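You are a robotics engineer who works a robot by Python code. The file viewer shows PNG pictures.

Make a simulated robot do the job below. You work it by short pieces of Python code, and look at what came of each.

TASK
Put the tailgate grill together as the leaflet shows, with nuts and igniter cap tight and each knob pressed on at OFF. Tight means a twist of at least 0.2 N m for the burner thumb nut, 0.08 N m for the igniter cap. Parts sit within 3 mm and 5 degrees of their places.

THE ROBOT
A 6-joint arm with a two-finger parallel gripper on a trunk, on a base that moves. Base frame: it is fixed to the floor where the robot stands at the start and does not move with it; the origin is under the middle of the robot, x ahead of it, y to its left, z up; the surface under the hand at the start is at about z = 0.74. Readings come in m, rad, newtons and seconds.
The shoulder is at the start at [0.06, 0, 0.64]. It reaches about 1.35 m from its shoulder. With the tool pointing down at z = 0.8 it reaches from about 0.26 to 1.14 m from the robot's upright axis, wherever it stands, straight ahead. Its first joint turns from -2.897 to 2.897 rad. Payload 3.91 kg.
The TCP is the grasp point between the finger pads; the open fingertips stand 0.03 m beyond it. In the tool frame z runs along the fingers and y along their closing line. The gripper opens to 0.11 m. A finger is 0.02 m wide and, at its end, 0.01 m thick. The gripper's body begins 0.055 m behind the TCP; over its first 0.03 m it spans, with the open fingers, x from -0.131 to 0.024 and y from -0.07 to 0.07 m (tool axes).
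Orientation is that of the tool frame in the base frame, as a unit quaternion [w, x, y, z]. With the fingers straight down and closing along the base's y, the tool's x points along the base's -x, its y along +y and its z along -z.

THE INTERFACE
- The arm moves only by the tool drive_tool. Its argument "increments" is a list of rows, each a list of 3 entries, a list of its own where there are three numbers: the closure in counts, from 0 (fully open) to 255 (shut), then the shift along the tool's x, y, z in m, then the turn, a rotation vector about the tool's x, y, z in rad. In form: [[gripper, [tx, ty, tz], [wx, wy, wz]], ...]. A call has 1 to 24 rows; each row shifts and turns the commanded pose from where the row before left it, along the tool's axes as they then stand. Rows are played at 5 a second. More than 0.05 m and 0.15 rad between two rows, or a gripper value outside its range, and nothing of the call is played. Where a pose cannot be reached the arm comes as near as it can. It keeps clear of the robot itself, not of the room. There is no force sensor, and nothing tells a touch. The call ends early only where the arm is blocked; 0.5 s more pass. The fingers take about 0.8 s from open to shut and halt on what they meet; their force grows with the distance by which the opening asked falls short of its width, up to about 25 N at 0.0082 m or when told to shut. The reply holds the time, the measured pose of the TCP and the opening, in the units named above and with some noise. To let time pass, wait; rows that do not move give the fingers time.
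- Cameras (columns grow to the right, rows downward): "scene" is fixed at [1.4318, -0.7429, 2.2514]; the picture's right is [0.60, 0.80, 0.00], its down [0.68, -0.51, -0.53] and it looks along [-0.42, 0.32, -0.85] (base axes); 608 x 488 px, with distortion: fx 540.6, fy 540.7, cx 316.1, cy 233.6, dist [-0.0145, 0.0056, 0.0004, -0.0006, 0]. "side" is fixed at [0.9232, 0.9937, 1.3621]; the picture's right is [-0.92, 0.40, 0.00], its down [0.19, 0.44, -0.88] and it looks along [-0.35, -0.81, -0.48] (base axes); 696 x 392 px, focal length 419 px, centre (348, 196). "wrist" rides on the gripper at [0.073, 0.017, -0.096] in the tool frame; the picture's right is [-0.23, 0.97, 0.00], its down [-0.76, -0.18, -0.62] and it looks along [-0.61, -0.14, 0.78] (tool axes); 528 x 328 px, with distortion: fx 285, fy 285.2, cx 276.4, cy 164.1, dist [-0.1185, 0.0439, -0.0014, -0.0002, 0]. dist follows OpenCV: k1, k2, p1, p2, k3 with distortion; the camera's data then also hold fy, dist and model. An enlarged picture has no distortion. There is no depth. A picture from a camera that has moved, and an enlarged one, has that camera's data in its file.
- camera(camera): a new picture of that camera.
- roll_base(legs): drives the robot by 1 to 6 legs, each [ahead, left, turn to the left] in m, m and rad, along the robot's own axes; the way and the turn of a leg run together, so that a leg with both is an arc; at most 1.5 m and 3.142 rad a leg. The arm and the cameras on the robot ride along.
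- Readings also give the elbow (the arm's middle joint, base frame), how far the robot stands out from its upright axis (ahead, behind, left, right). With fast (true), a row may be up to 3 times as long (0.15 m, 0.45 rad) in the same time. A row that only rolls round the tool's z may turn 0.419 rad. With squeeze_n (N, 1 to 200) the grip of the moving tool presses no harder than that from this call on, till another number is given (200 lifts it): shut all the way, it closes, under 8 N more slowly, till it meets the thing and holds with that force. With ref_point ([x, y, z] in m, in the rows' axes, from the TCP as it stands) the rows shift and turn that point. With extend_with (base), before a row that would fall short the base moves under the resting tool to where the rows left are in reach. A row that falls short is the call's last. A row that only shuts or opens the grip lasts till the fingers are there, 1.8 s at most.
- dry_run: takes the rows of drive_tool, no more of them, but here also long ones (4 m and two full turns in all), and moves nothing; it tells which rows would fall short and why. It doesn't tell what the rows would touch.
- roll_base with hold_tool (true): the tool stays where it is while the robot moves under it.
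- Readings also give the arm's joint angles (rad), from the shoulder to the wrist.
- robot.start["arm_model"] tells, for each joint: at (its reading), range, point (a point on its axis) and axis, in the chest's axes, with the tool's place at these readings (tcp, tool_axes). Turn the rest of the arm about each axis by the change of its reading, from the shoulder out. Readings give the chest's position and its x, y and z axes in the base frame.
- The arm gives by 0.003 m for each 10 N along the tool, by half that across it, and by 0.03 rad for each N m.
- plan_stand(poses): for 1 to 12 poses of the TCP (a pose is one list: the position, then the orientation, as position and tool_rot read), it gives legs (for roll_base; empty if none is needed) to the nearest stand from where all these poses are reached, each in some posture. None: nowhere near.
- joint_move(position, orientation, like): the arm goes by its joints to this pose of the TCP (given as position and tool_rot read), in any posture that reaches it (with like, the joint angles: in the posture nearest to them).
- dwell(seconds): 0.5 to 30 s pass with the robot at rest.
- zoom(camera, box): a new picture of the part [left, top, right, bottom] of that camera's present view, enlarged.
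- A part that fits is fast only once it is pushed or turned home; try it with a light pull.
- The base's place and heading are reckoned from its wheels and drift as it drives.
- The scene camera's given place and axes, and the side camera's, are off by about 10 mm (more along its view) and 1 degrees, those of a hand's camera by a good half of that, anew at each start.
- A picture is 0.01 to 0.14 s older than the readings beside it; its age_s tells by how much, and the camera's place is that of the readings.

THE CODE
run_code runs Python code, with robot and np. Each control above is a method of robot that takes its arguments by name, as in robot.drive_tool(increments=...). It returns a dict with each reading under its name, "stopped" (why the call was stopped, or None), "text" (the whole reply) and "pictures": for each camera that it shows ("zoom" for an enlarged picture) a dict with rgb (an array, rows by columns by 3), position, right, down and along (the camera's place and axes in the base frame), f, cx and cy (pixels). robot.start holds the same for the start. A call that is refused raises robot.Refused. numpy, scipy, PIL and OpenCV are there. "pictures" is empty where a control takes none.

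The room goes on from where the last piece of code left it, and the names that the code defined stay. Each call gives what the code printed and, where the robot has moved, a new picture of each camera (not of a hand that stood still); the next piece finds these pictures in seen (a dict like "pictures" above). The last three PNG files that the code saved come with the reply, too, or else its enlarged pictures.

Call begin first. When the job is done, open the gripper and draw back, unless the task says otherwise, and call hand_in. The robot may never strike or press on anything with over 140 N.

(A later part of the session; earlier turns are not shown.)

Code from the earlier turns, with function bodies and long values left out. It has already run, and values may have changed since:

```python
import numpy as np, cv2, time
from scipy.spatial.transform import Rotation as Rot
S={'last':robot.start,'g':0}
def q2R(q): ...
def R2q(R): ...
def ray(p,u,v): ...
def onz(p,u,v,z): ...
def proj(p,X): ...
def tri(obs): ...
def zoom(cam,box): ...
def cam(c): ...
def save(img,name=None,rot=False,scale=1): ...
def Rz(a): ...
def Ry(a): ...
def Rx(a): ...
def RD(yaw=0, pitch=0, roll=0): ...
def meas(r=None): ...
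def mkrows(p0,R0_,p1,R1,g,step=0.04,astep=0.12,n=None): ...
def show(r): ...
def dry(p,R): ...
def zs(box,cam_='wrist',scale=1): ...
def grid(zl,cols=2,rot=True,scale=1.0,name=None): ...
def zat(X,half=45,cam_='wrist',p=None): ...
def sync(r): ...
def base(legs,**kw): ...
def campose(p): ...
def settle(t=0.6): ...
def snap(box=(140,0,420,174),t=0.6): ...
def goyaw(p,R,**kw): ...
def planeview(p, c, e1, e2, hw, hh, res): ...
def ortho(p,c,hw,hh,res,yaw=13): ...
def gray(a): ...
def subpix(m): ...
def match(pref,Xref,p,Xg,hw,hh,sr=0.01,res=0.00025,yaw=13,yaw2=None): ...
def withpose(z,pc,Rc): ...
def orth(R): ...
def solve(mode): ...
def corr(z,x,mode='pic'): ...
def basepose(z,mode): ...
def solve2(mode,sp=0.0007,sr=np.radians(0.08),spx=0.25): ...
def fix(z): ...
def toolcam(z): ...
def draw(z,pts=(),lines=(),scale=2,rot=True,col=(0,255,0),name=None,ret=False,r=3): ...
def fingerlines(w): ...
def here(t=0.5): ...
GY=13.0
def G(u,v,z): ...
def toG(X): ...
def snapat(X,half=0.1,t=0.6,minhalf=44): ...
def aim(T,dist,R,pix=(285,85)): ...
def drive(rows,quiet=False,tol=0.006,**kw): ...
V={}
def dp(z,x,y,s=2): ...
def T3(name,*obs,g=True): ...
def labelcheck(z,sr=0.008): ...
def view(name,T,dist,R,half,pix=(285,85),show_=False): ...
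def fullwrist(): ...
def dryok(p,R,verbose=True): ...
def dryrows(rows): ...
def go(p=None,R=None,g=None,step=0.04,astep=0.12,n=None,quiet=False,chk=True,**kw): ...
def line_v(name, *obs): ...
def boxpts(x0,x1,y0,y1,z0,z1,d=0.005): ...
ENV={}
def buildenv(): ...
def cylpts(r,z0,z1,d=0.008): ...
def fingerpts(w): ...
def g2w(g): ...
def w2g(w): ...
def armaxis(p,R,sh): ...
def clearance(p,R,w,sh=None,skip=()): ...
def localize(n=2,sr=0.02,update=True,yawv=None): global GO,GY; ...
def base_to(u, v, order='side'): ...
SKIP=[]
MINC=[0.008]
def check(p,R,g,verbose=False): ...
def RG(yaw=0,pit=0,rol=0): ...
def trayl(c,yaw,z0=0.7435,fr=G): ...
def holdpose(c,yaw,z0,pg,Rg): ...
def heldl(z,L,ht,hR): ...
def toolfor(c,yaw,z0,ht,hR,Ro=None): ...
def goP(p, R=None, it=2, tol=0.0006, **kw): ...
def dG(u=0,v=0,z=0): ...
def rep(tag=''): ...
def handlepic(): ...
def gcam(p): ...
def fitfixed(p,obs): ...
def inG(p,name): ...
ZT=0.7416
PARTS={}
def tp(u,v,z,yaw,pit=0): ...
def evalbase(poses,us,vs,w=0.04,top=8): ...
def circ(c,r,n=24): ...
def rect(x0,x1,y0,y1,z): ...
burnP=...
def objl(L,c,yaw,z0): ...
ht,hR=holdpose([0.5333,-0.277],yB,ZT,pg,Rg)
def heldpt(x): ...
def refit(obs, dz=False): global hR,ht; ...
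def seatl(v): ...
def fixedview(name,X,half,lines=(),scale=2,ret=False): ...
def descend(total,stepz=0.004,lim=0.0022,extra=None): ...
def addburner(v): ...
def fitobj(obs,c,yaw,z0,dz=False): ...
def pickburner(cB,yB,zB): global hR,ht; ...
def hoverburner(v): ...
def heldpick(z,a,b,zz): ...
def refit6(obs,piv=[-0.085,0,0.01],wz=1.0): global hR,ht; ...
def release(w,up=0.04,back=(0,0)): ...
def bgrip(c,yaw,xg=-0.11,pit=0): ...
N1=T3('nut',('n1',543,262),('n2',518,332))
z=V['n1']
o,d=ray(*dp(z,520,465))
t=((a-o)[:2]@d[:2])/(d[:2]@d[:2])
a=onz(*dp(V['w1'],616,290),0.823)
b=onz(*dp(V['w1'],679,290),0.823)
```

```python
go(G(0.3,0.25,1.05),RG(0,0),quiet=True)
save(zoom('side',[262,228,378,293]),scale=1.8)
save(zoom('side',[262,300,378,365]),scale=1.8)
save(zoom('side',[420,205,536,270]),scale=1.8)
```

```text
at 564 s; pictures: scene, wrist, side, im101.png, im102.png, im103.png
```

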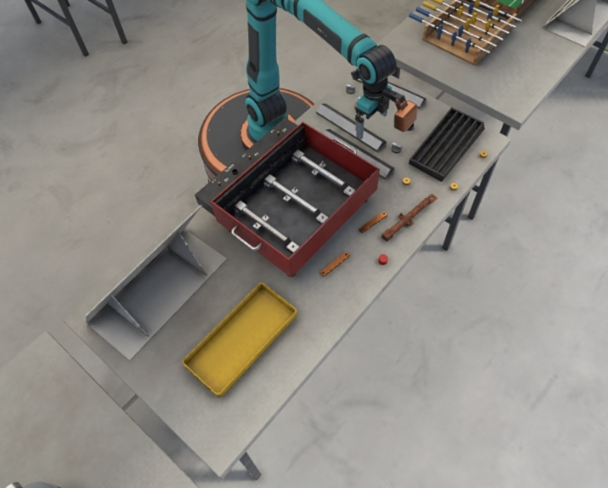

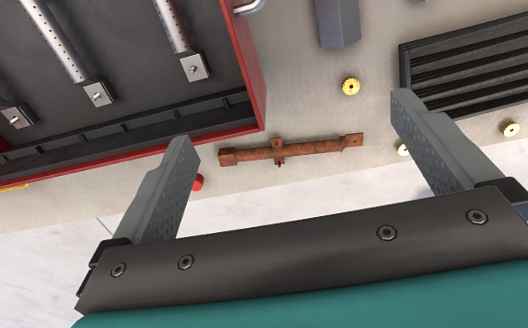

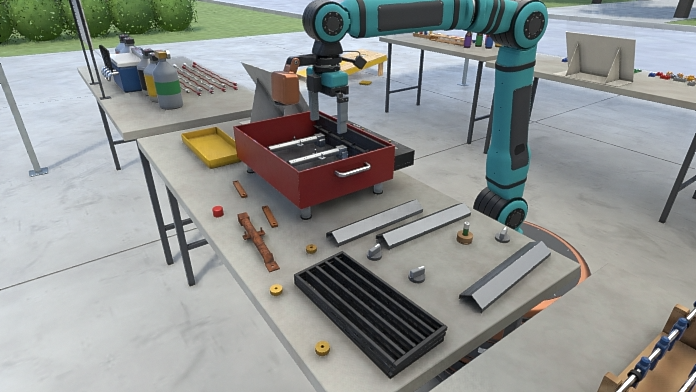

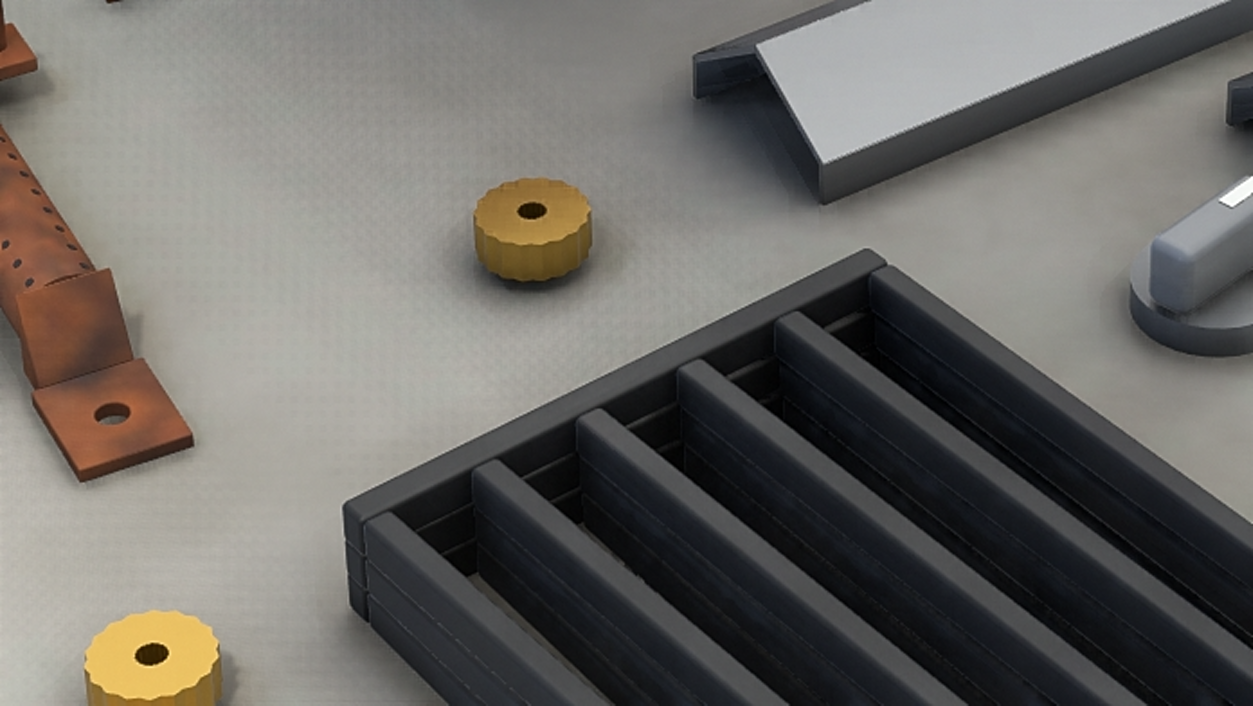

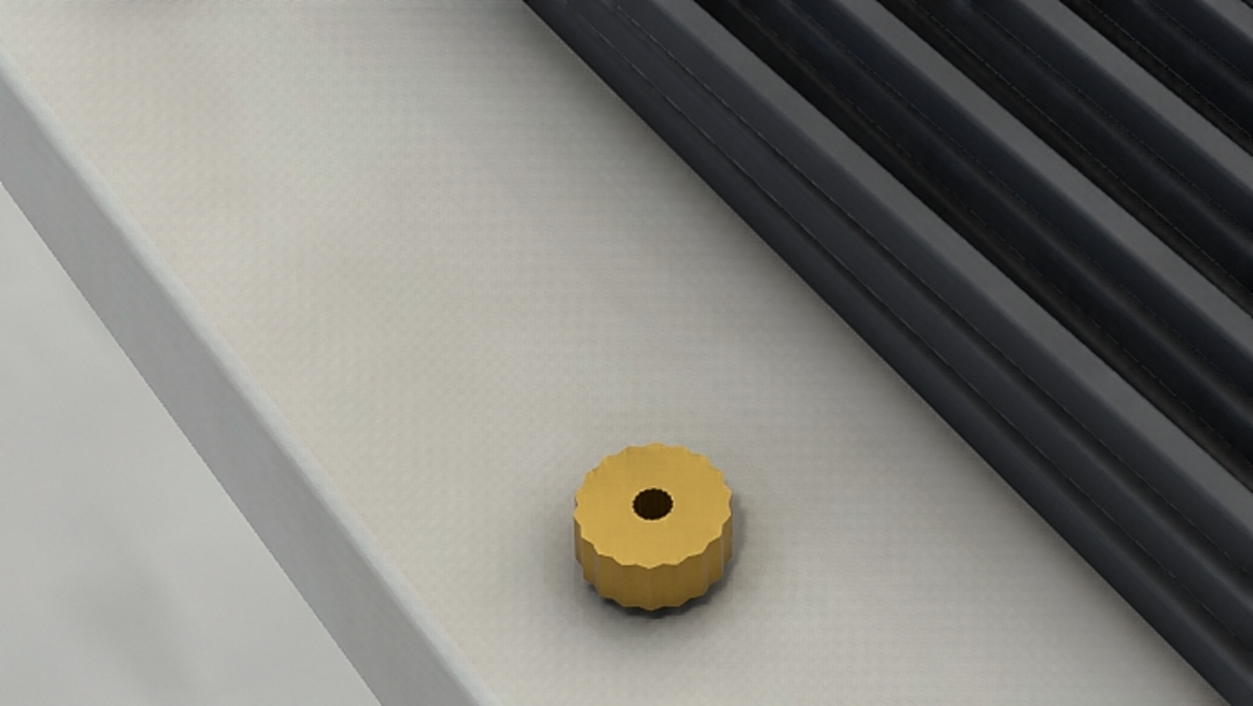

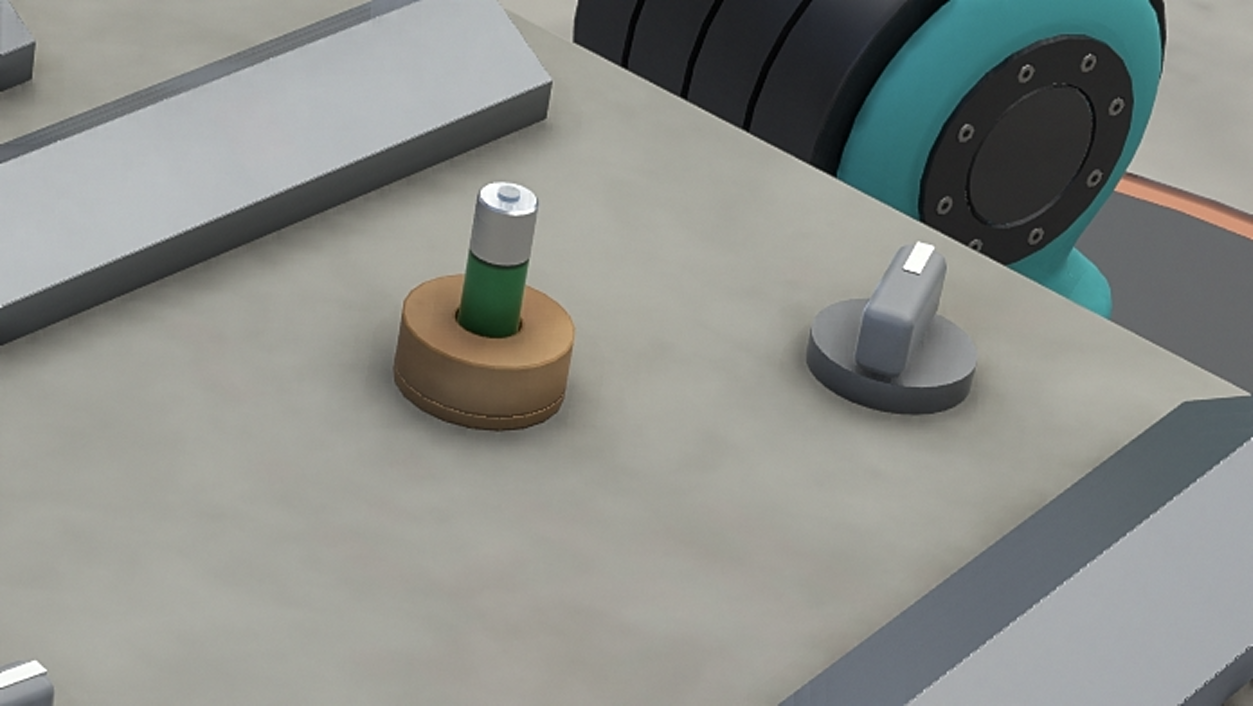

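```python
go(G(0.15,-0.05,1.1),RG(0,0),quiet=True)
V['sc2']=inG(zoom('scene',[305,55,505,215]),'scene'); save(V['sc2'],scale=2)
```

```text
at 567 s; pictures: scene, wrist, side, im104.png
```

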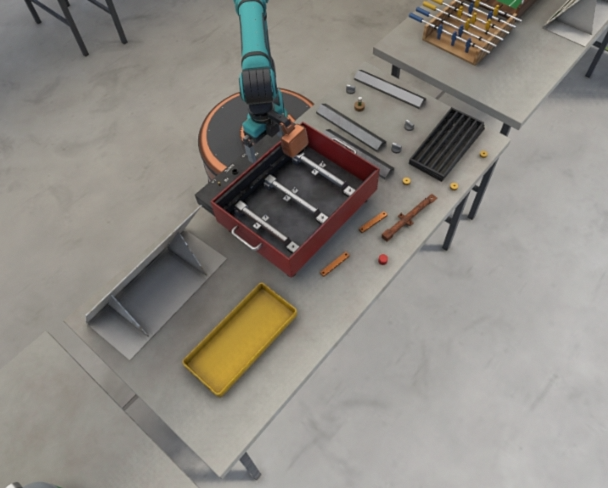

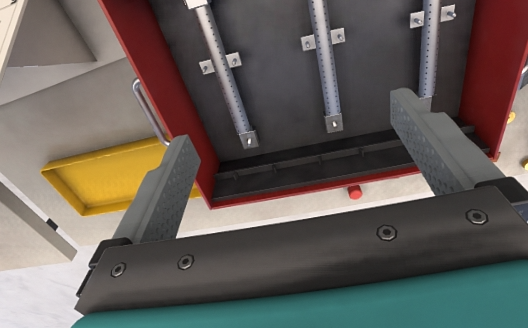

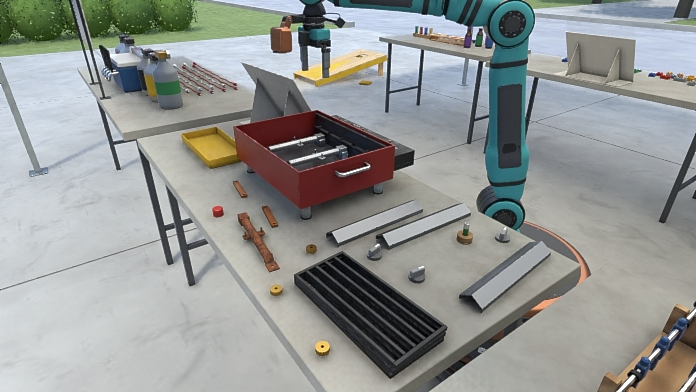

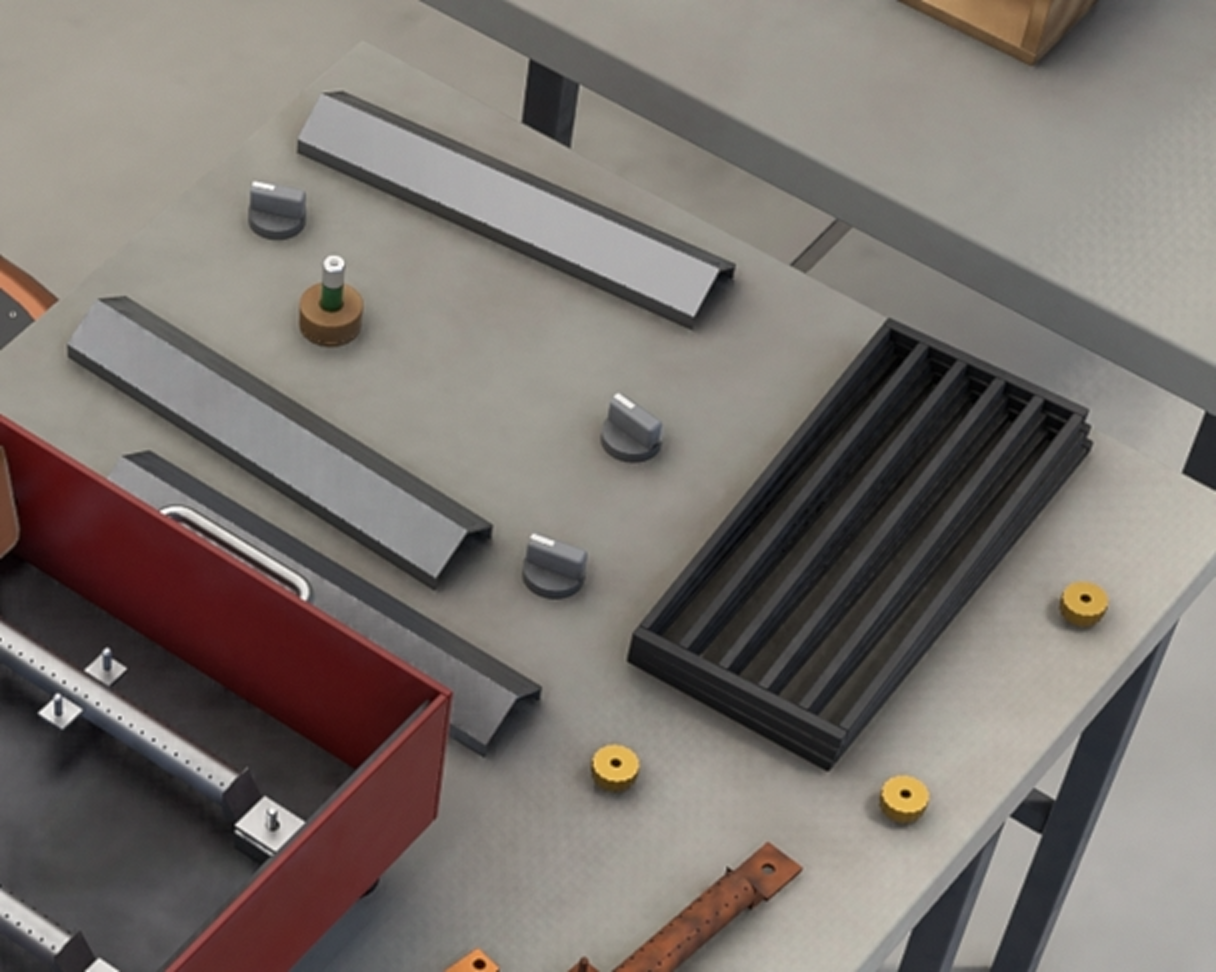

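```python
def sp(x,y,z,k='sc2'): return onz(V[k],(x+0.5)/2-0.5,(y+0.5)/2-0.5,z)
gc=[sp(634,630,.778),sp(890,320,.778),sp(1088,410,.778),sp(838,738,.778)]; print(np.array(gc))
def quadbox(cs,z0,z1):
    c=np.mean(cs,0); a=(cs[1]+cs[2]-cs[0]-cs[3])/2; b=(cs[2]+cs[3]-cs[0]-cs[1])/2
    yaw=np.degrees(np.arctan2(a[1],a[0])); L=np.linalg.norm(a[:2]); W=np.linalg.norm(b[:2]); print('c',c,'yaw',yaw,'L',L,'W',W)
    return boxpts(-L/2,L/2,-W/2,W/2,z0,z1)@Rz(yaw).T+[c[0],c[1],0]
ENV['grates']=quadbox(gc,ZT,0.779)
TENT={}
for k,(a,b) in dict(tent1=((122,456),(517,697)),tent2=((101,299),(467,531)),tent3=((323,93),(720,270))).items():
    A=sp(*a,0.7665);B=sp(*b,0.7665); c=(A+B)/2; yaw=np.degrees(np.arctan2(*(B-A)[[1,0]])); TENT[k]=(c,yaw); print(k,c,yaw,np.linalg.norm(B-A))
    ENV[k]=np.vstack([boxpts(-.15,.15,-.029,.029,ZT,ZT+0.012),boxpts(-.15,.15,-.012,.012,ZT,ZT+0.026)])@Rz(yaw).T+[c[0],c[1],0]
for k,(x,y,z) in dict(knob1=(555,572,.749),knob2=(631,437,.749),knob3=(277,215,.749),batt=(334,263,.795),nut1=(616,763,.7552),nut2=(905,794,.7552),nut3=(1085,598,.7552)).items():
    PARTS[k]=sp(x,y,z); print(k,PARTS[k]); c=PARTS[k]
    if 'nut' not in k: ENV[k]=boxpts(c[0]-.02,c[0]+.02,c[1]-.02,c[1]+.02,ZT,0.8 if k=='batt' else 0.772)
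print('rusty',sp(768,868,.7455))
ENV['rusty']=np.array([0.514,0.325,ZT])+burnP@Rz(88).T
wedge=np.array([[-0.0155-0.0111*t,y,0.0042+0.0178*t] for t in np.linspace(0,1,12) for y in np.linspace(-.0107,.0107,12)])
burnP=np.vstack([boxpts(-.239,-.209,-.012,.012,0,.021,0.003),boxpts(-.211,-.027,-.0105,.0105,0,.021,0.003),boxpts(-.144,-.126,-.028,.028,0.007,.010,0.003),boxpts(-.1375,-.1325,.0185,.0235,.01,.0255,0.003),boxpts(-.1375,-.1325,-.0235,-.0185,.01,.0255,0.003),boxpts(-.015,.015,-.013,.013,0,.0042,0.003),wedge])
for v in (-0.14,0,0.14): addburner(v)
def nutl(c,zt): return [[G(*x) for x in circ([c[0],c[1],zt],r)] for r in (0.0035,0.0133)]
def findhole(z,Xg,r=0.0035,sr=0.006,res=0.0001):
    # centre of a dark round hole in a level face near Xg
    im,X=ortho(z,Xg,r+sr+0.002,r+sr+0.002,res,GY); g=im[...,0].astype(np.float32)
    n=int((r+0.002)/res); yy,xx=np.mgrid[-n:n+1,-n:n+1]; t=(np.hypot(xx,yy)*res>r).astype(np.float32)
    m=cv2.matchTemplate(g,t,cv2.TM_CCOEFF_NORMED); x,y,sc=subpix(m)
    Xm=X[0,0]-Rz(GY)[:,1]*(x+n)*res-Rz(GY)[:,0]*(y+n)*res
    return Xm,sc
def hovernut(k,yaw=0):
    c=PARTS[k]; p,R=tp(c[0],c[1],0.7475,yaw)
    print(clearance(p,R,0.04)[:4])
    go([S['p'][0],S['p'][1],max(S['p'][2],0.98)],quiet=True); go([p[0],p[1],0.98],R,g=w2g(0.04),quiet=True)
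    go(p+dG(0,0,0.04),step=0.03,quiet=True)
    z=snapat(G(c[0],c[1],0.7552),0.03); X,sc=findhole(z,G(c[0],c[1],0.7552)); c=toG(X); print('nut at',c,sc)
    draw(z,lines=nutl(c,0.7552)); return c
cN=hovernut('nut1',yaw=20)
```

```text
[[0.3725 0.4075 0.778 ]
 [0.352  0.715  0.778 ]
 [0.4861 0.7257 0.778 ]
 [0.5074 0.4148 0.778 ]]
c [0.4295 0.5658 0.778 ] yaw 93.86966147371758 L 0.3099255483687825 W 0.13480290639765563
tent1 [0.1963 0.3328 0.7665] -0.21549175056509443 0.29670903440206586
tent2 [0.0995 0.4229 0.7665] -2.244066259672651 0.29472737330675314
tent3 [0.0922 0.6827 0.7665] 5.28828105530257 0.2974526551696627
knob1 [0.2988 0.4378 0.749 ]
knob2 [0.2711 0.5574 0.749 ]
knob3 [-0.0195  0.5741  0.749 ]
batt [0.064  0.5221 0.795 ]
nut1 [0.4125 0.3369 0.7552]
nut2 [0.5522 0.4226 0.7552]
nut3 [0.5559 0.6147 0.7552]
rusty [0.5184 0.3364 0.7455]
[(0.0059, 'fingers', 'table'), (0.0368, 'fingers', 'grates'), (0.0464, 'fingers', 'tent1'), (0.0517, 'orange', 'grates')]
nut at [0.4096 0.3352 0.7552] 0.8608813285827637
at 573 s; pictures: scene, wrist, side, im105.png
```

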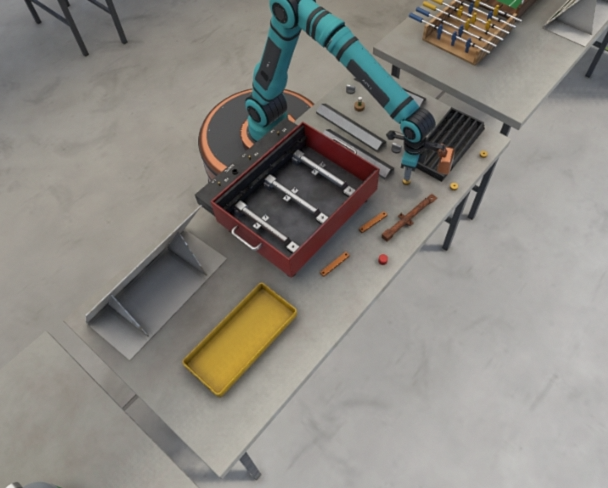

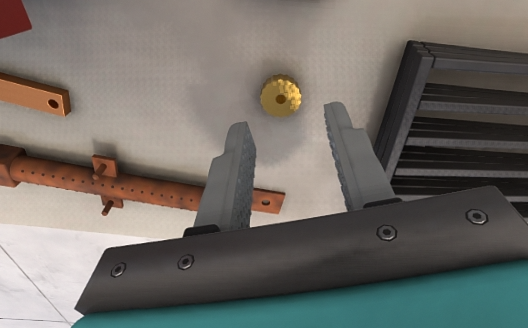

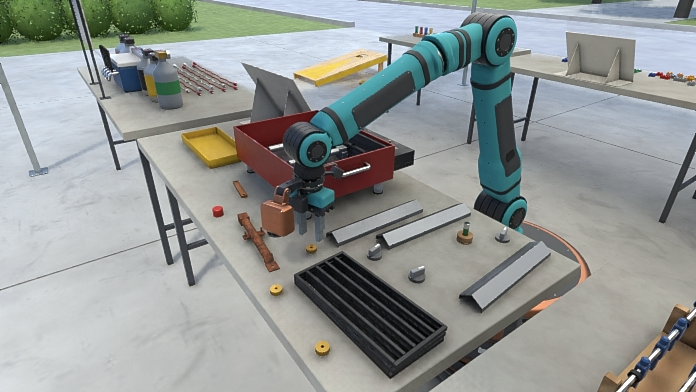

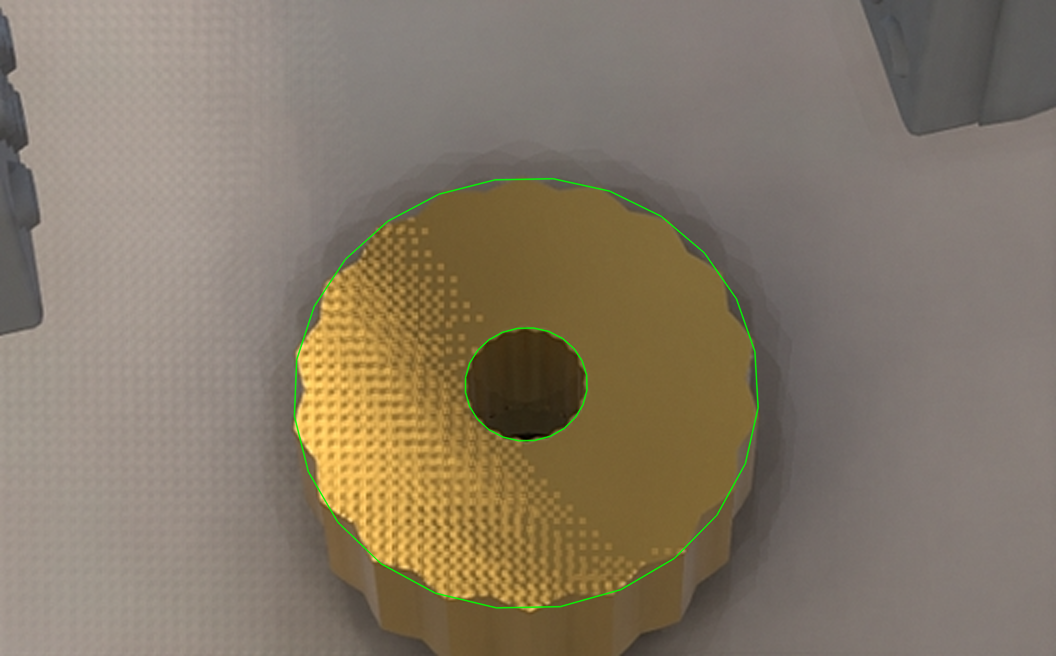

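```python
def inhand_hole(zt_tool,r=0.0035,guess=(0,0),show_=True,L=None):
    p,R=meas(); z=snapat(p+R@np.array([guess[0],guess[1],zt_tool]),0.025,t=0)
    tcm=toolcam(z); res=0.0001; sr=0.004
    im,X=planeview(tcm,[guess[0],guess[1],zt_tool],[1,0,0],[0,1,0],r+sr+0.002,r+sr+0.002,res); g=im[...,0].astype(np.float32)
    n=int((r+0.002)/res); yy,xx=np.mgrid[-n:n+1,-n:n+1]; t=(np.hypot(xx,yy)*res>r).astype(np.float32)
    m=cv2.matchTemplate(g,t,cv2.TM_CCOEFF_NORMED); x,y,sc=subpix(m)
    Xm=X[0,0]+np.array([(x+n)*res,(y+n)*res,0])
    print('in hand',Xm*1000,round(sc,2))
    if show_: draw(tcm,lines=[circ(Xm,r),circ(Xm,0.0133)])
    return Xm
def picknut(c,yaw):
    global ht,hR
    SKIP[:]=[('fingers','table')]
    p,R=tp(c[0],c[1],0.7472,yaw); goP(p,R,step=0.01,it=3,tol=0.0005)
    go(g=255,squeeze_n=200); pg,Rg=rep('gripped')
    zt=(Rg.T@(G(c[0],c[1],0.7552)-pg))[2]
    go(S['p']+dG(0,0,0.01),step=0.005,quiet=True); go(S['p']+dG(0,0,0.05),step=0.025,quiet=True); settle()
    X=inhand_hole(zt); hR=Rg.T@Rz(GY+yaw); ht=X-hR[:,2]*0.0136
    print('ht',ht*1000,'tilt',hR[:,2]); SKIP[:]=[]
picknut(cN,20)
```

```text
at G [0.4101 0.3357 0.7775] err mm [0.5 0.5 0.3] rot [ 0.08 -0.09  0.07]
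t 578.7 p [0.6662 0.2059 0.7766] err [-1.3854  2.4812  0.1681] rot err deg [ 0.14 -0.08  0.15] w 0.024 stop None
gripped G [0.4103 0.3355 0.7773] lag mm [0.1 2.4 0.9] rot [ 0.05 -0.07  0.07] w 0.024
in hand [ 0.1301  0.5115 22.1118] 0.84
ht [ 0.1487  0.5061 35.7118] tilt [-0.0014  0.0004 -1.    ]
at 582 s; pictures: scene, wrist, side, im106.png
```

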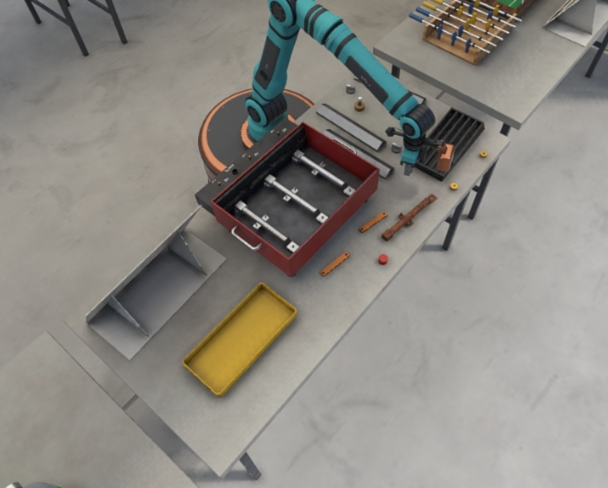

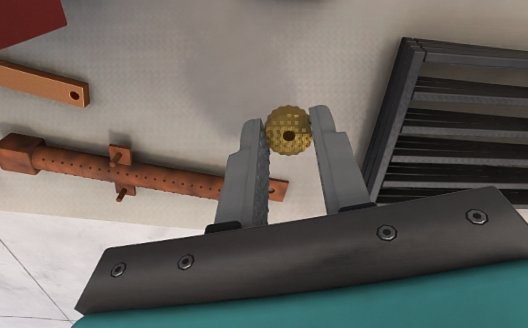

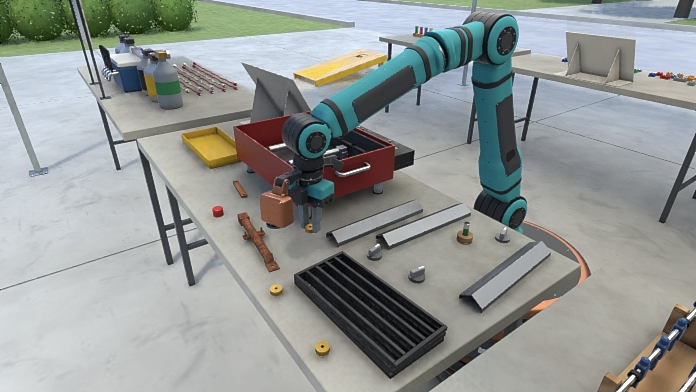

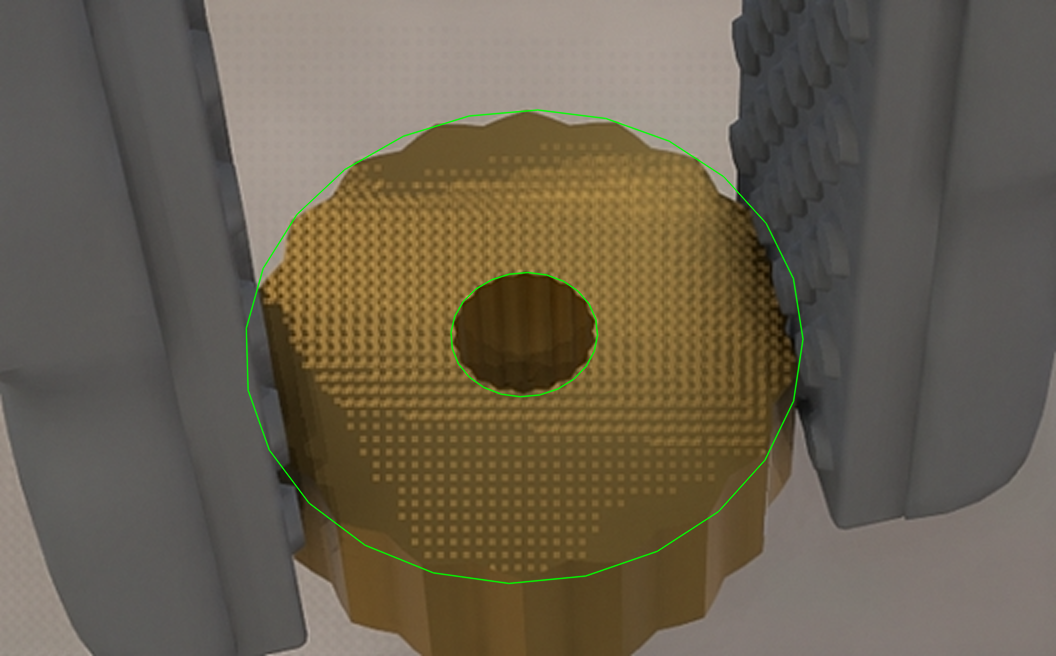

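```python
def nutpose(c,zb,yaw):
    R=RG(yaw); return G(c[0],c[1],zb)-R@ht,R
def hoverstud(v,yaw=28):
    go([S['p'][0],S['p'][1],0.99],quiet=True)
    p,R=nutpose([0.3118,v-0.0005],0.96,yaw); go(p,R,quiet=True)
    p,R=nutpose([0.3118,v-0.0005],0.827+0.028,yaw); go(p,R,step=0.025,quiet=True)
    z=snapat(G(0.3118,v,0.827),0.025); V['st']=z; draw(z,lines=[[G(*x) for x in circ([0.3118,v-0.0005,0.827],0.0019)]])
hoverstud(0.14)
```

```text
clr (0.0153, 'fingers', 'ledges', 1.0)
at 588 s; pictures: scene, wrist, side, im107.png
```

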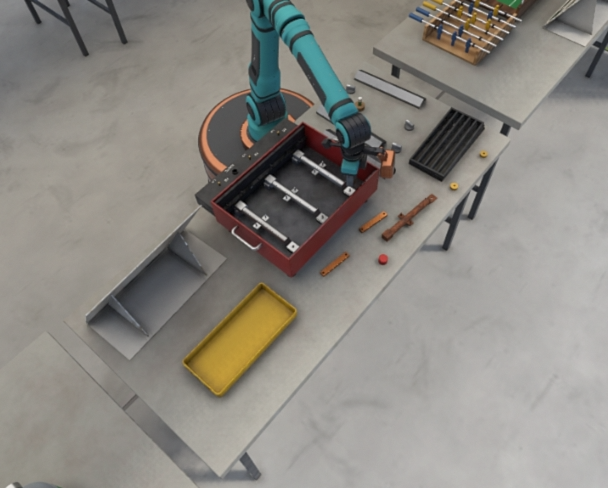

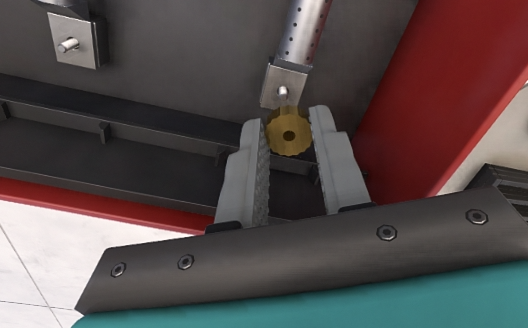

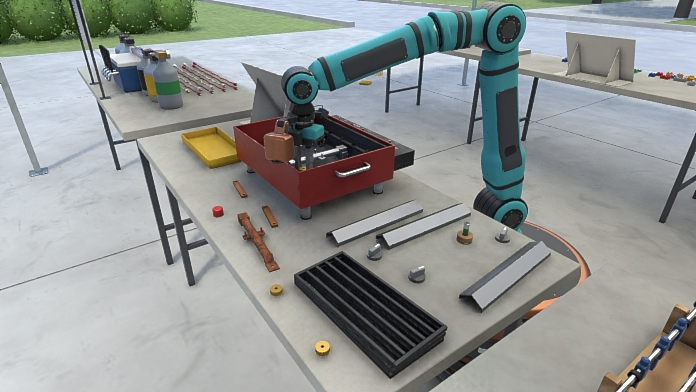

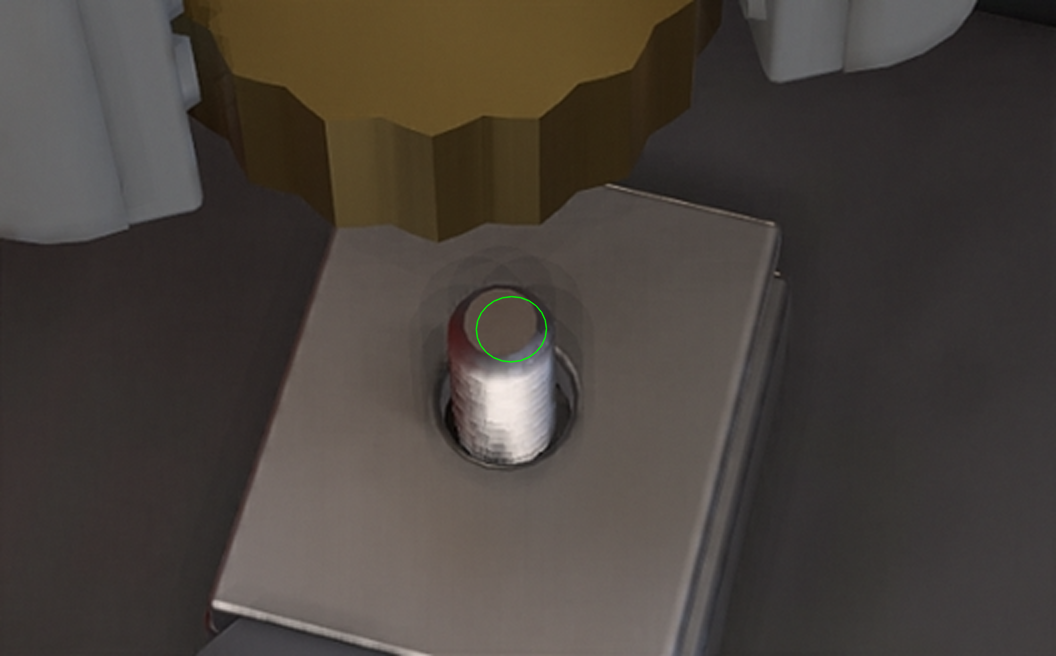

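```python
m=toG(onz(*dp(V['st'],501,322),0.827)); print(m)
cS=(m[:2]+np.array([0.3118,0.1395]))/2
SKIP[:]=[('fingers','studs')]; MINC[0]=0.001
p,R=nutpose(cS,0.827+0.003,28); goP(p,R,step=0.008,it=4,tol=0.0005)
descend(0.012,0.002,lim=0.0018)
z=snapat(G(*cS,0.83),0.03,t=0); draw(z,lines=[[G(*x) for x in circ([cS[0],cS[1],0.827],0.0019)]])
```

```text
[0.312  0.1401 0.827 ]
  clr (0.009, 'fingers', 'burner14', 1.0)
at G [0.3108 0.1406 0.8655] err mm [-1.5  1.2 -0.2] rot [0.05 0.05 0.05]
  obj [0.3102 0.1394 0.8279] lag [-0.4  2.   0.4] rot [ 0.05 -0.04  0.07]
  obj [0.3114 0.1397 0.8259] lag [0.8 2.3 0.5] rot [0.03 0.01 0.12]
  obj [0.3107 0.1394 0.8244] lag [0.1 2.  1. ] rot [-0.02 -0.01  0.08]
  obj [0.3111 0.1399 0.8224] lag [0.5 2.6 0.9] rot [-0.01 -0.01  0.06]
  obj [0.3111 0.1392 0.8211] lag [0.5 1.8 1.6] rot [-0.01 -0.02  0.08]
  obj [0.3115 0.1398 0.8194] lag [0.8 2.4 2. ] rot [-0.01 -0.11  0.09]
at 600 s; pictures: scene, wrist, side, im108.png
```

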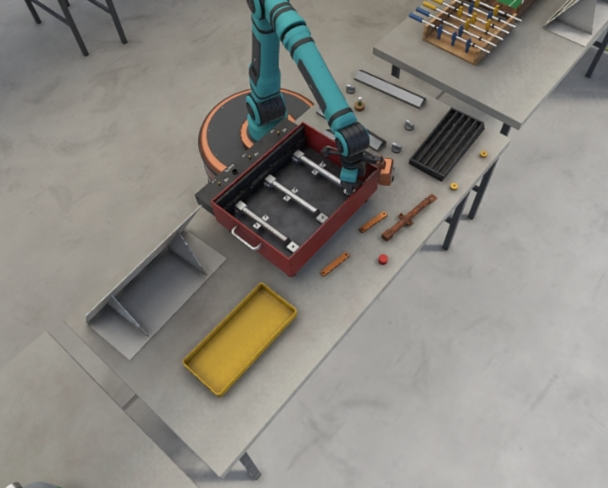

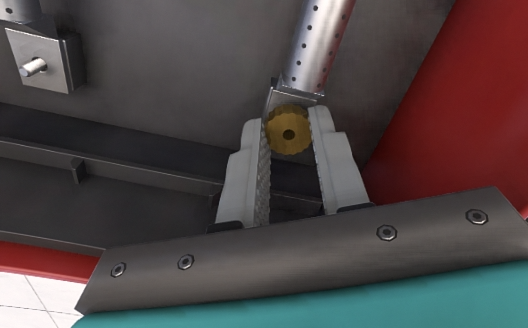

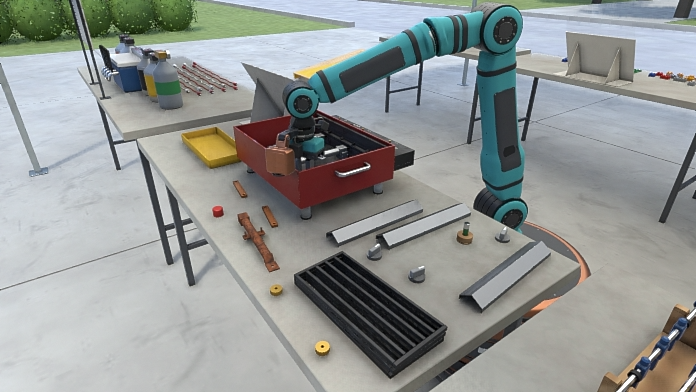

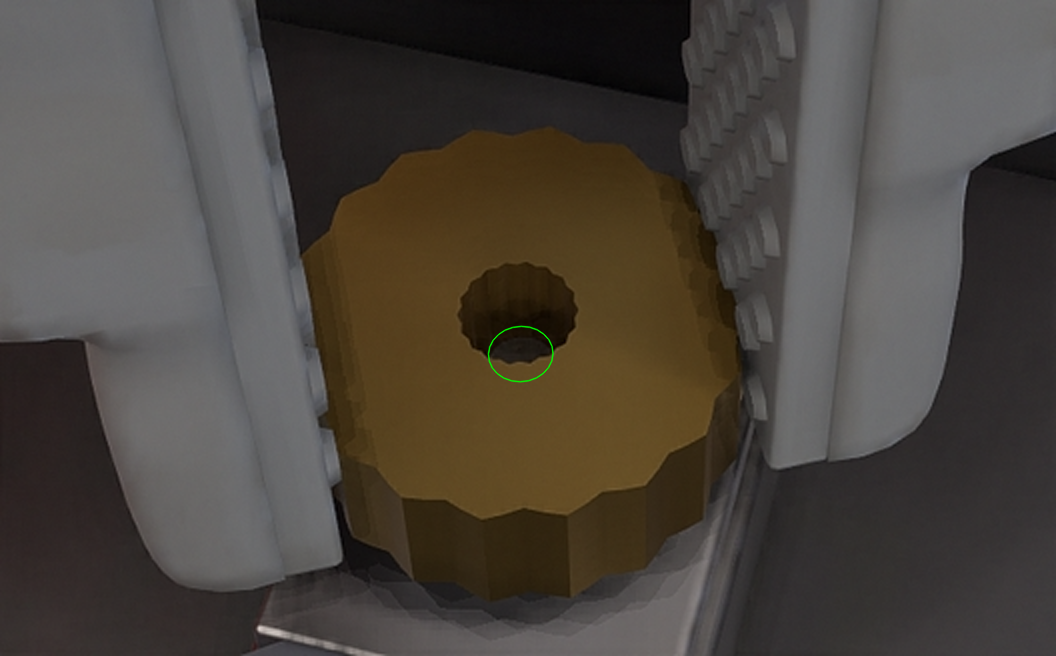

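```python
def yawof(R): 
    a=-R[:,0]@Rz(GY); return np.degrees(np.arctan2(a[1],a[0]))
def state(tag=''):
    p,R=here(); lag=(p-S['p'])@Rz(GY); e=np.degrees(Rot.from_matrix(R@S['R'].T).as_rotvec())@Rz(GY)
    print(tag,'yaw %.1f'%yawof(R),'tip',toG(p+R[:,2]*0.03),'lag',(lag*1000).round(1),'rot',e.round(2),'w',S['last']['gripper_width'],'j7',S['last']['joint angles'][6]); return p,R,lag,e
def turn(deg,dz=0,stepdeg=4,g=None):
    # turn about the tool's own z (vertical); positive deg = clockwise seen from above
    n=max(1,int(np.ceil(abs(deg)/stepdeg))); g=S['g'] if g is None else g
    return drive([[g,[0,0,float(-dz/n)],[0,0,float(np.radians(deg)/n)]]]*n,quiet=True,tol=0.008)
def teeth(show_=False,zt=None,r0=0.0127,n=18):
    p,R=meas(); z=snapat(p+R@np.array([0,0,0.022]),0.025,t=0); tcm=toolcam(z)
    X=inhand_hole(0.022 if zt is None else zt,show_=False)
    th=np.radians(np.concatenate([np.arange(140,220,1.0)]))
    out=[]
    for t in th:
        rr=np.arange(0.0115,0.0142,0.00005); P=X+rr[:,None]*np.array([np.cos(t),np.sin(t),0]); uv=proj(tcm,P).astype(np.float32)
        px=cv2.remap(np.ascontiguousarray(z['rgb']),uv[None,:,0],uv[None,:,1],cv2.INTER_LINEAR)[0].astype(float)
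        out.append((np.clip((px[:,0]-px[:,2])/(px[:,0]+1),0,0.4)).sum())
    out=np.array(out); out-=np.polyval(np.polyfit(th,out,1),th); c=(out*np.exp(1j*n*th)).sum()
    ph=np.degrees(np.angle(c))/n
    print('   tooth phase in tool %.1f'%ph,'amp %.1f'%(abs(c)/len(th)))
    if show_: draw(tcm,lines=[circ(X,0.0035)]+[[X,X+0.0133*np.array([np.cos(np.radians(180+ph)),np.sin(np.radians(180+ph)),0])]])
    return ph
state(); teeth()
go(S['p']+dG(0,0,-0.001),quiet=True,chk=False); state(); teeth()
for i in range(4):
    turn(14,-0.0001); state(); teeth(show_=(i==3))
```

```text
yaw 28.1 tip [0.3119 0.1394 0.8252] lag [0.8 2.4 2. ] rot [-0.02 -0.11  0.09] w 0.0237 j7 -0.852
in hand [ 0.7042  0.542  22.    ] 0.9
   tooth phase in tool 0.4 amp 1.0
 yaw 28.1 tip [0.3119 0.1394 0.8251] lag [0.8 2.4 2.9] rot [-0.01 -0.11  0.1 ] w 0.0237 j7 -0.853
in hand [ 0.7027  0.5445 22.    ] 0.9
   tooth phase in tool 0.5 amp 1.0
 yaw 14.3 tip [0.3118 0.1397 0.8257] lag [0.8 2.7 3.6] rot [ 0.08 -0.02  0.34] w 0.0237 j7 -0.613
in hand [ 0.6973  0.6261 22.    ] 0.9
   tooth phase in tool 0.9 amp 1.1
 yaw 0.3 tip [0.3116 0.1393 0.8249] lag [0.7 2.2 2.9] rot [ 0.14 -0.    0.3 ] w 0.0237 j7 -0.37
in hand [ 0.6801  0.6007 22.    ] 0.89
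   tooth phase in tool 0.7 amp 1.1
 yaw -14.0 tip [0.3117 0.1389 0.8244] lag [0.7 1.9 2.5] rot [ 0.08 -0.14  0.04] w 0.0236 j7 -0.119
in hand [ 0.6617  0.597  22.    ] 0.88
   tooth phase in tool 0.9 amp 1.1
 yaw -27.7 tip [0.3116 0.1391 0.8246] lag [0.5 2.2 2.8] rot [-0.06 -0.16  0.32] w 0.0236 j7 0.122
in hand [ 0.7205  0.6042 22.    ] 0.9
   tooth phase in tool 0.8 amp 1.1
at 609 s; pictures: scene, wrist, side, im109.png
```

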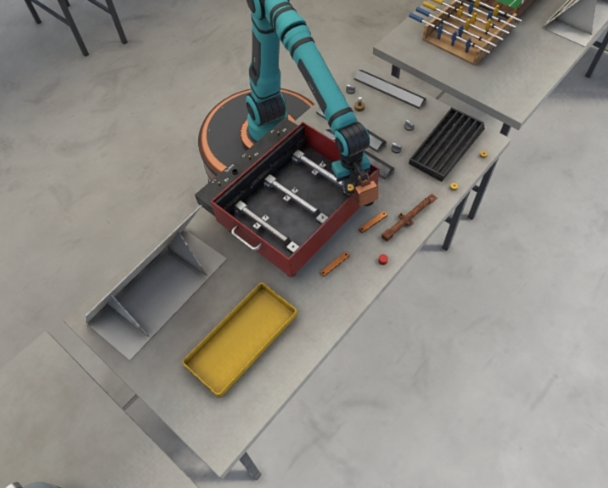

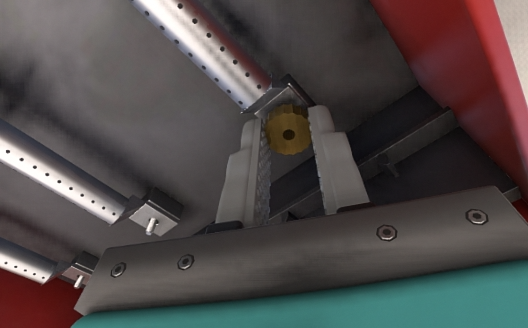

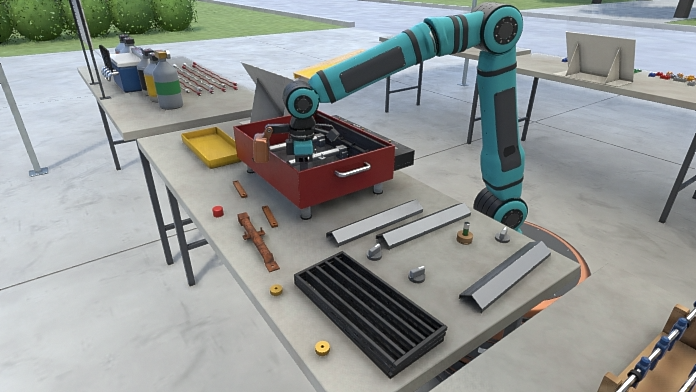

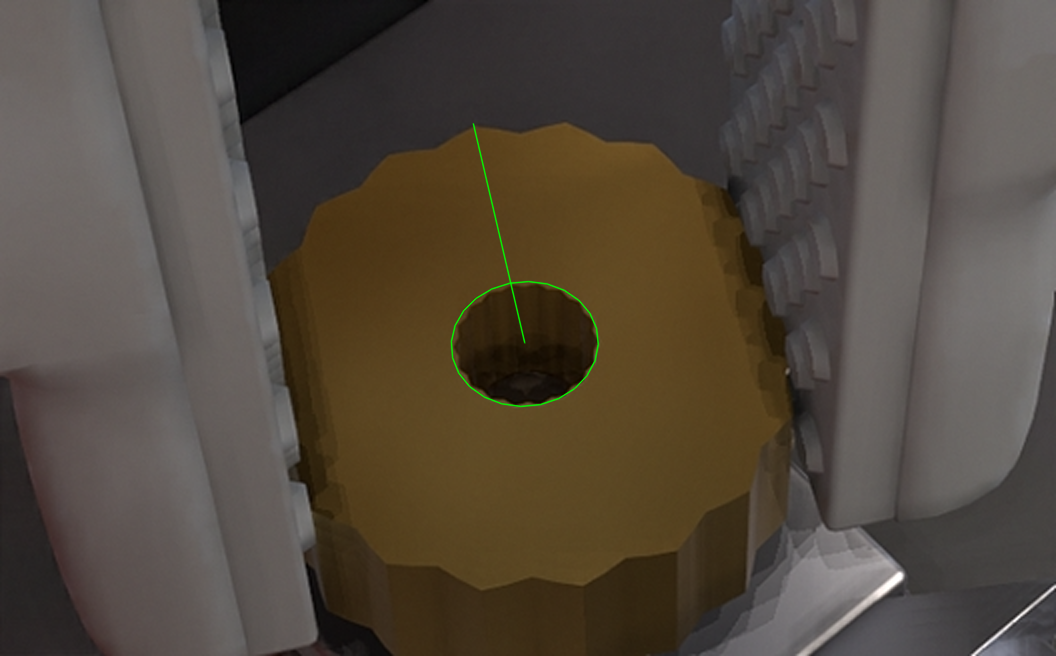

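```python
import io,contextlib
def quiet_teeth():
    with contextlib.redirect_stdout(io.StringIO()): return teeth()
def regrip(cS,ztip,yaw=28,wopen=0.033):
    go(g=w2g(wopen),quiet=True,chk=False); settle(0.5)
    go([S['p'][0],S['p'][1],ztip+0.03],quiet=True,chk=False)
    turn(yawof(S['R'])-yaw,stepdeg=10)
    p,R=here(); e=G(cS[0],cS[1],ztip)-(p+R@np.array([0,0.0005,0.03]))
    if np.linalg.norm(e)>0.0008: go(S['p']+e*0.7,quiet=True,chk=False)
    go(g=255,quiet=True,chk=False,squeeze_n=200); settle(0.5)
def stroke(total=56,step=7,dz=-0.0006,verbose=True):
    p,R=here(); ph0=quiet_teeth(); z0=p[2]; log=[]; slip=0; ph=ph0
    n=int(round(total/step))
    for i in range(n):
        turn(step,dz/n,stepdeg=3.5); p,R=here(); e=np.degrees(Rot.from_matrix(R@S['R'].T).as_rotvec())[2]
        ph2=quiet_teeth(); slip+=(ph2-ph+10)%20-10; ph=ph2; log.append((round(e,2),round(slip,1)))
        if abs(slip)>6 or e>1.3: break
    print('tip z %.4f -> %.4f'%(z0-0.03,p[2]-0.03),'lag z %.1f'%((p-S['p'])[2]*1000),'yaw %.0f'%yawof(R),'(twist lag, slip):',[(float(a),float(b)) for a,b in log])
    return abs(slip)>6 or e>1.3
for k in range(4):
    regrip(cS,[0.8235,0.823,0.8225,0.822][k])
    if stroke(): print('tight?'); break
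teeth(True)
```

```text
tip z 0.8234 -> 0.8231 lag z 1.0 yaw 21 (twist lag, slip): [(0.28, -8.4)]
tight?
in hand [-0.379   0.3366 22.    ] 0.92
   tooth phase in tool 8.3 amp 1.1
at 616 s; pictures: scene, wrist, side, im110.png
```

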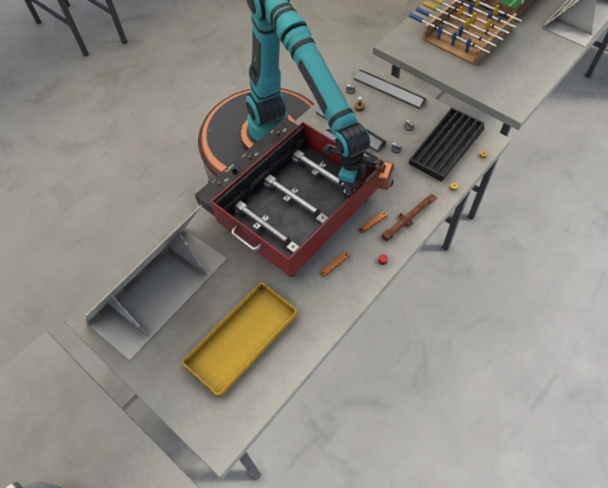

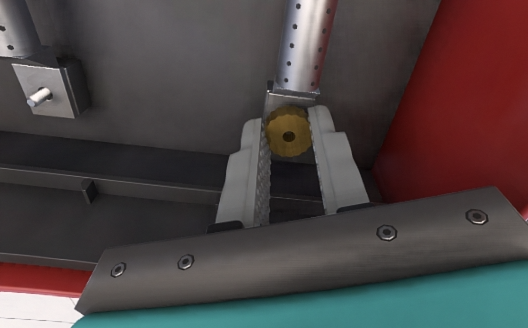

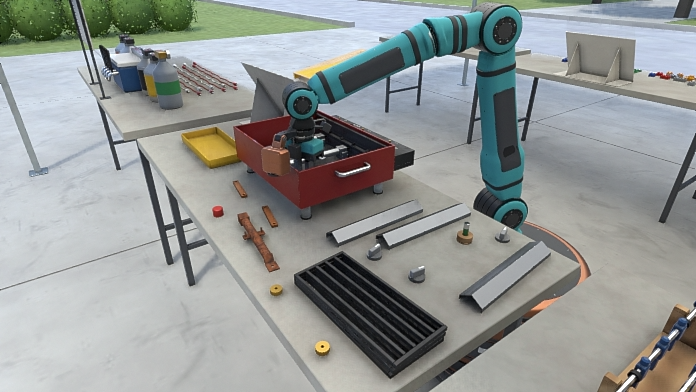

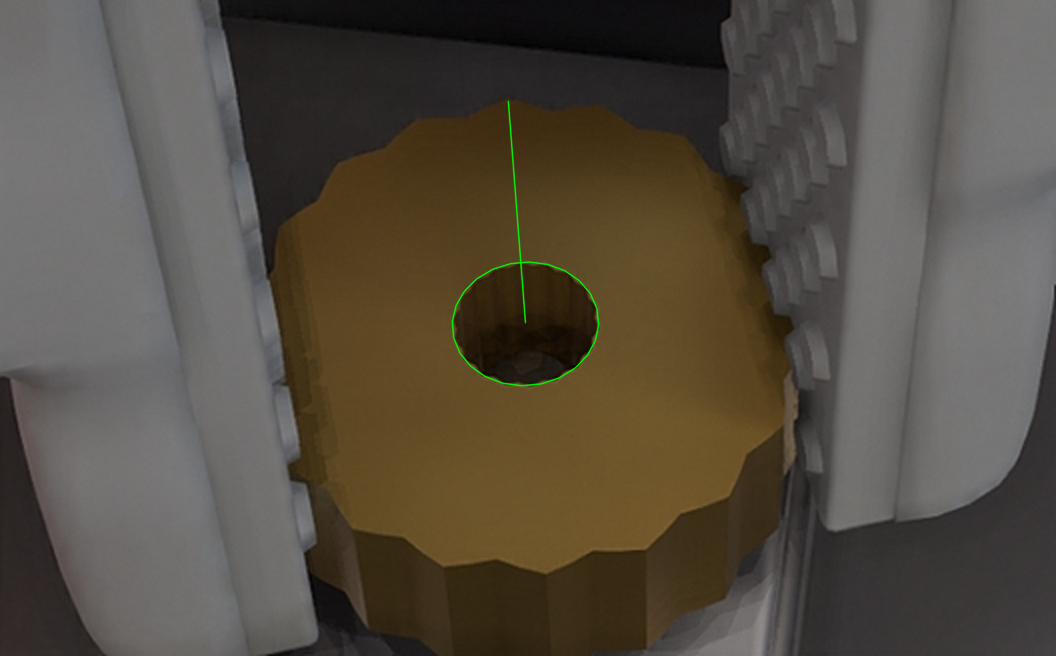

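```python
def stroke(to=-28,step=7,dz=-0.0006,lim=1.0):
    p,R=here(); ph=quiet_teeth(); z0=p[2]; log=[]; slip=0
    total=yawof(S['R'])-to; n=max(1,int(round(total/step)))
    for i in range(n):
        turn(total/n,dz/n,stepdeg=3.5); p,R=here(); e=np.degrees(Rot.from_matrix(R@S['R'].T).as_rotvec())[2]
        ph2=quiet_teeth(); slip+=(ph2-ph+12)%20-12; ph=ph2; log.append((round(e,2),round(slip,1),S['last']['gripper_width']))
        if slip<-19 or e>lim: break
    print('tip z %.4f -> %.4f'%(z0-0.03,p[2]-0.03),'lag z %.1f'%((p-S['p'])[2]*1000),'yaw %.0f'%yawof(R),'(twist lag, slip, w):',[(float(a),float(b),c) for a,b,c in log])
    return slip<-19 or e>lim
if not stroke():
  for k in range(3):
    regrip(cS,[0.8228,0.8223,0.8218][k])
    if stroke(): print('tight?'); break
teeth(True)
```

```text
tip z 0.8231 -> 0.8228 lag z 1.4 yaw -28 (twist lag, slip, w): [(0.28, -0.4, 0.0233), (0.17, -0.2, 0.0233), (0.13, -0.2, 0.0233), (0.36, -0.3, 0.0233), (-0.02, -0.2, 0.0233), (0.35, -0.2, 0.0233), (0.2, -0.2, 0.0233)]
tip z 0.8232 -> 0.8228 lag z 1.7 yaw -28 (twist lag, slip, w): [(0.25, -2.3, 0.0241), (0.16, -9.5, 0.0234), (0.19, -9.6, 0.0234), (0.24, -9.6, 0.0234), (0.25, -9.7, 0.0234), (0.18, -9.8, 0.0234), (0.23, -10.0, 0.0234), (0.1, -10.1, 0.0234)]
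tip z 0.8230 -> 0.8231 lag z 3.0 yaw -28 (twist lag, slip, w): [(0.29, 0.3, 0.0245), (0.31, -0.2, 0.0245), (0.11, -0.9, 0.0245), (0.59, -0.8, 0.0245), (0.31, -1.8, 0.0244), (0.17, -5.7, 0.024), (0.41, -10.2, 0.0233), (0.42, -10.2, 0.0233)]
tip z 0.8229 -> 0.8229 lag z 3.4 yaw -27 (twist lag, slip, w): [(0.45, -1.0, 0.0245), (0.37, -1.1, 0.0245), (0.33, -1.9, 0.0244), (0.38, -3.9, 0.0241), (0.33, -10.5, 0.0233), (0.17, -10.5, 0.0233), (0.45, -10.8, 0.0233), (0.52, -10.9, 0.0233)]
in hand [ 0.7878  0.3978 22.    ] 0.92
   tooth phase in tool 3.8 amp 1.1
at 682 s; pictures: scene, wrist, side, im111.png
```

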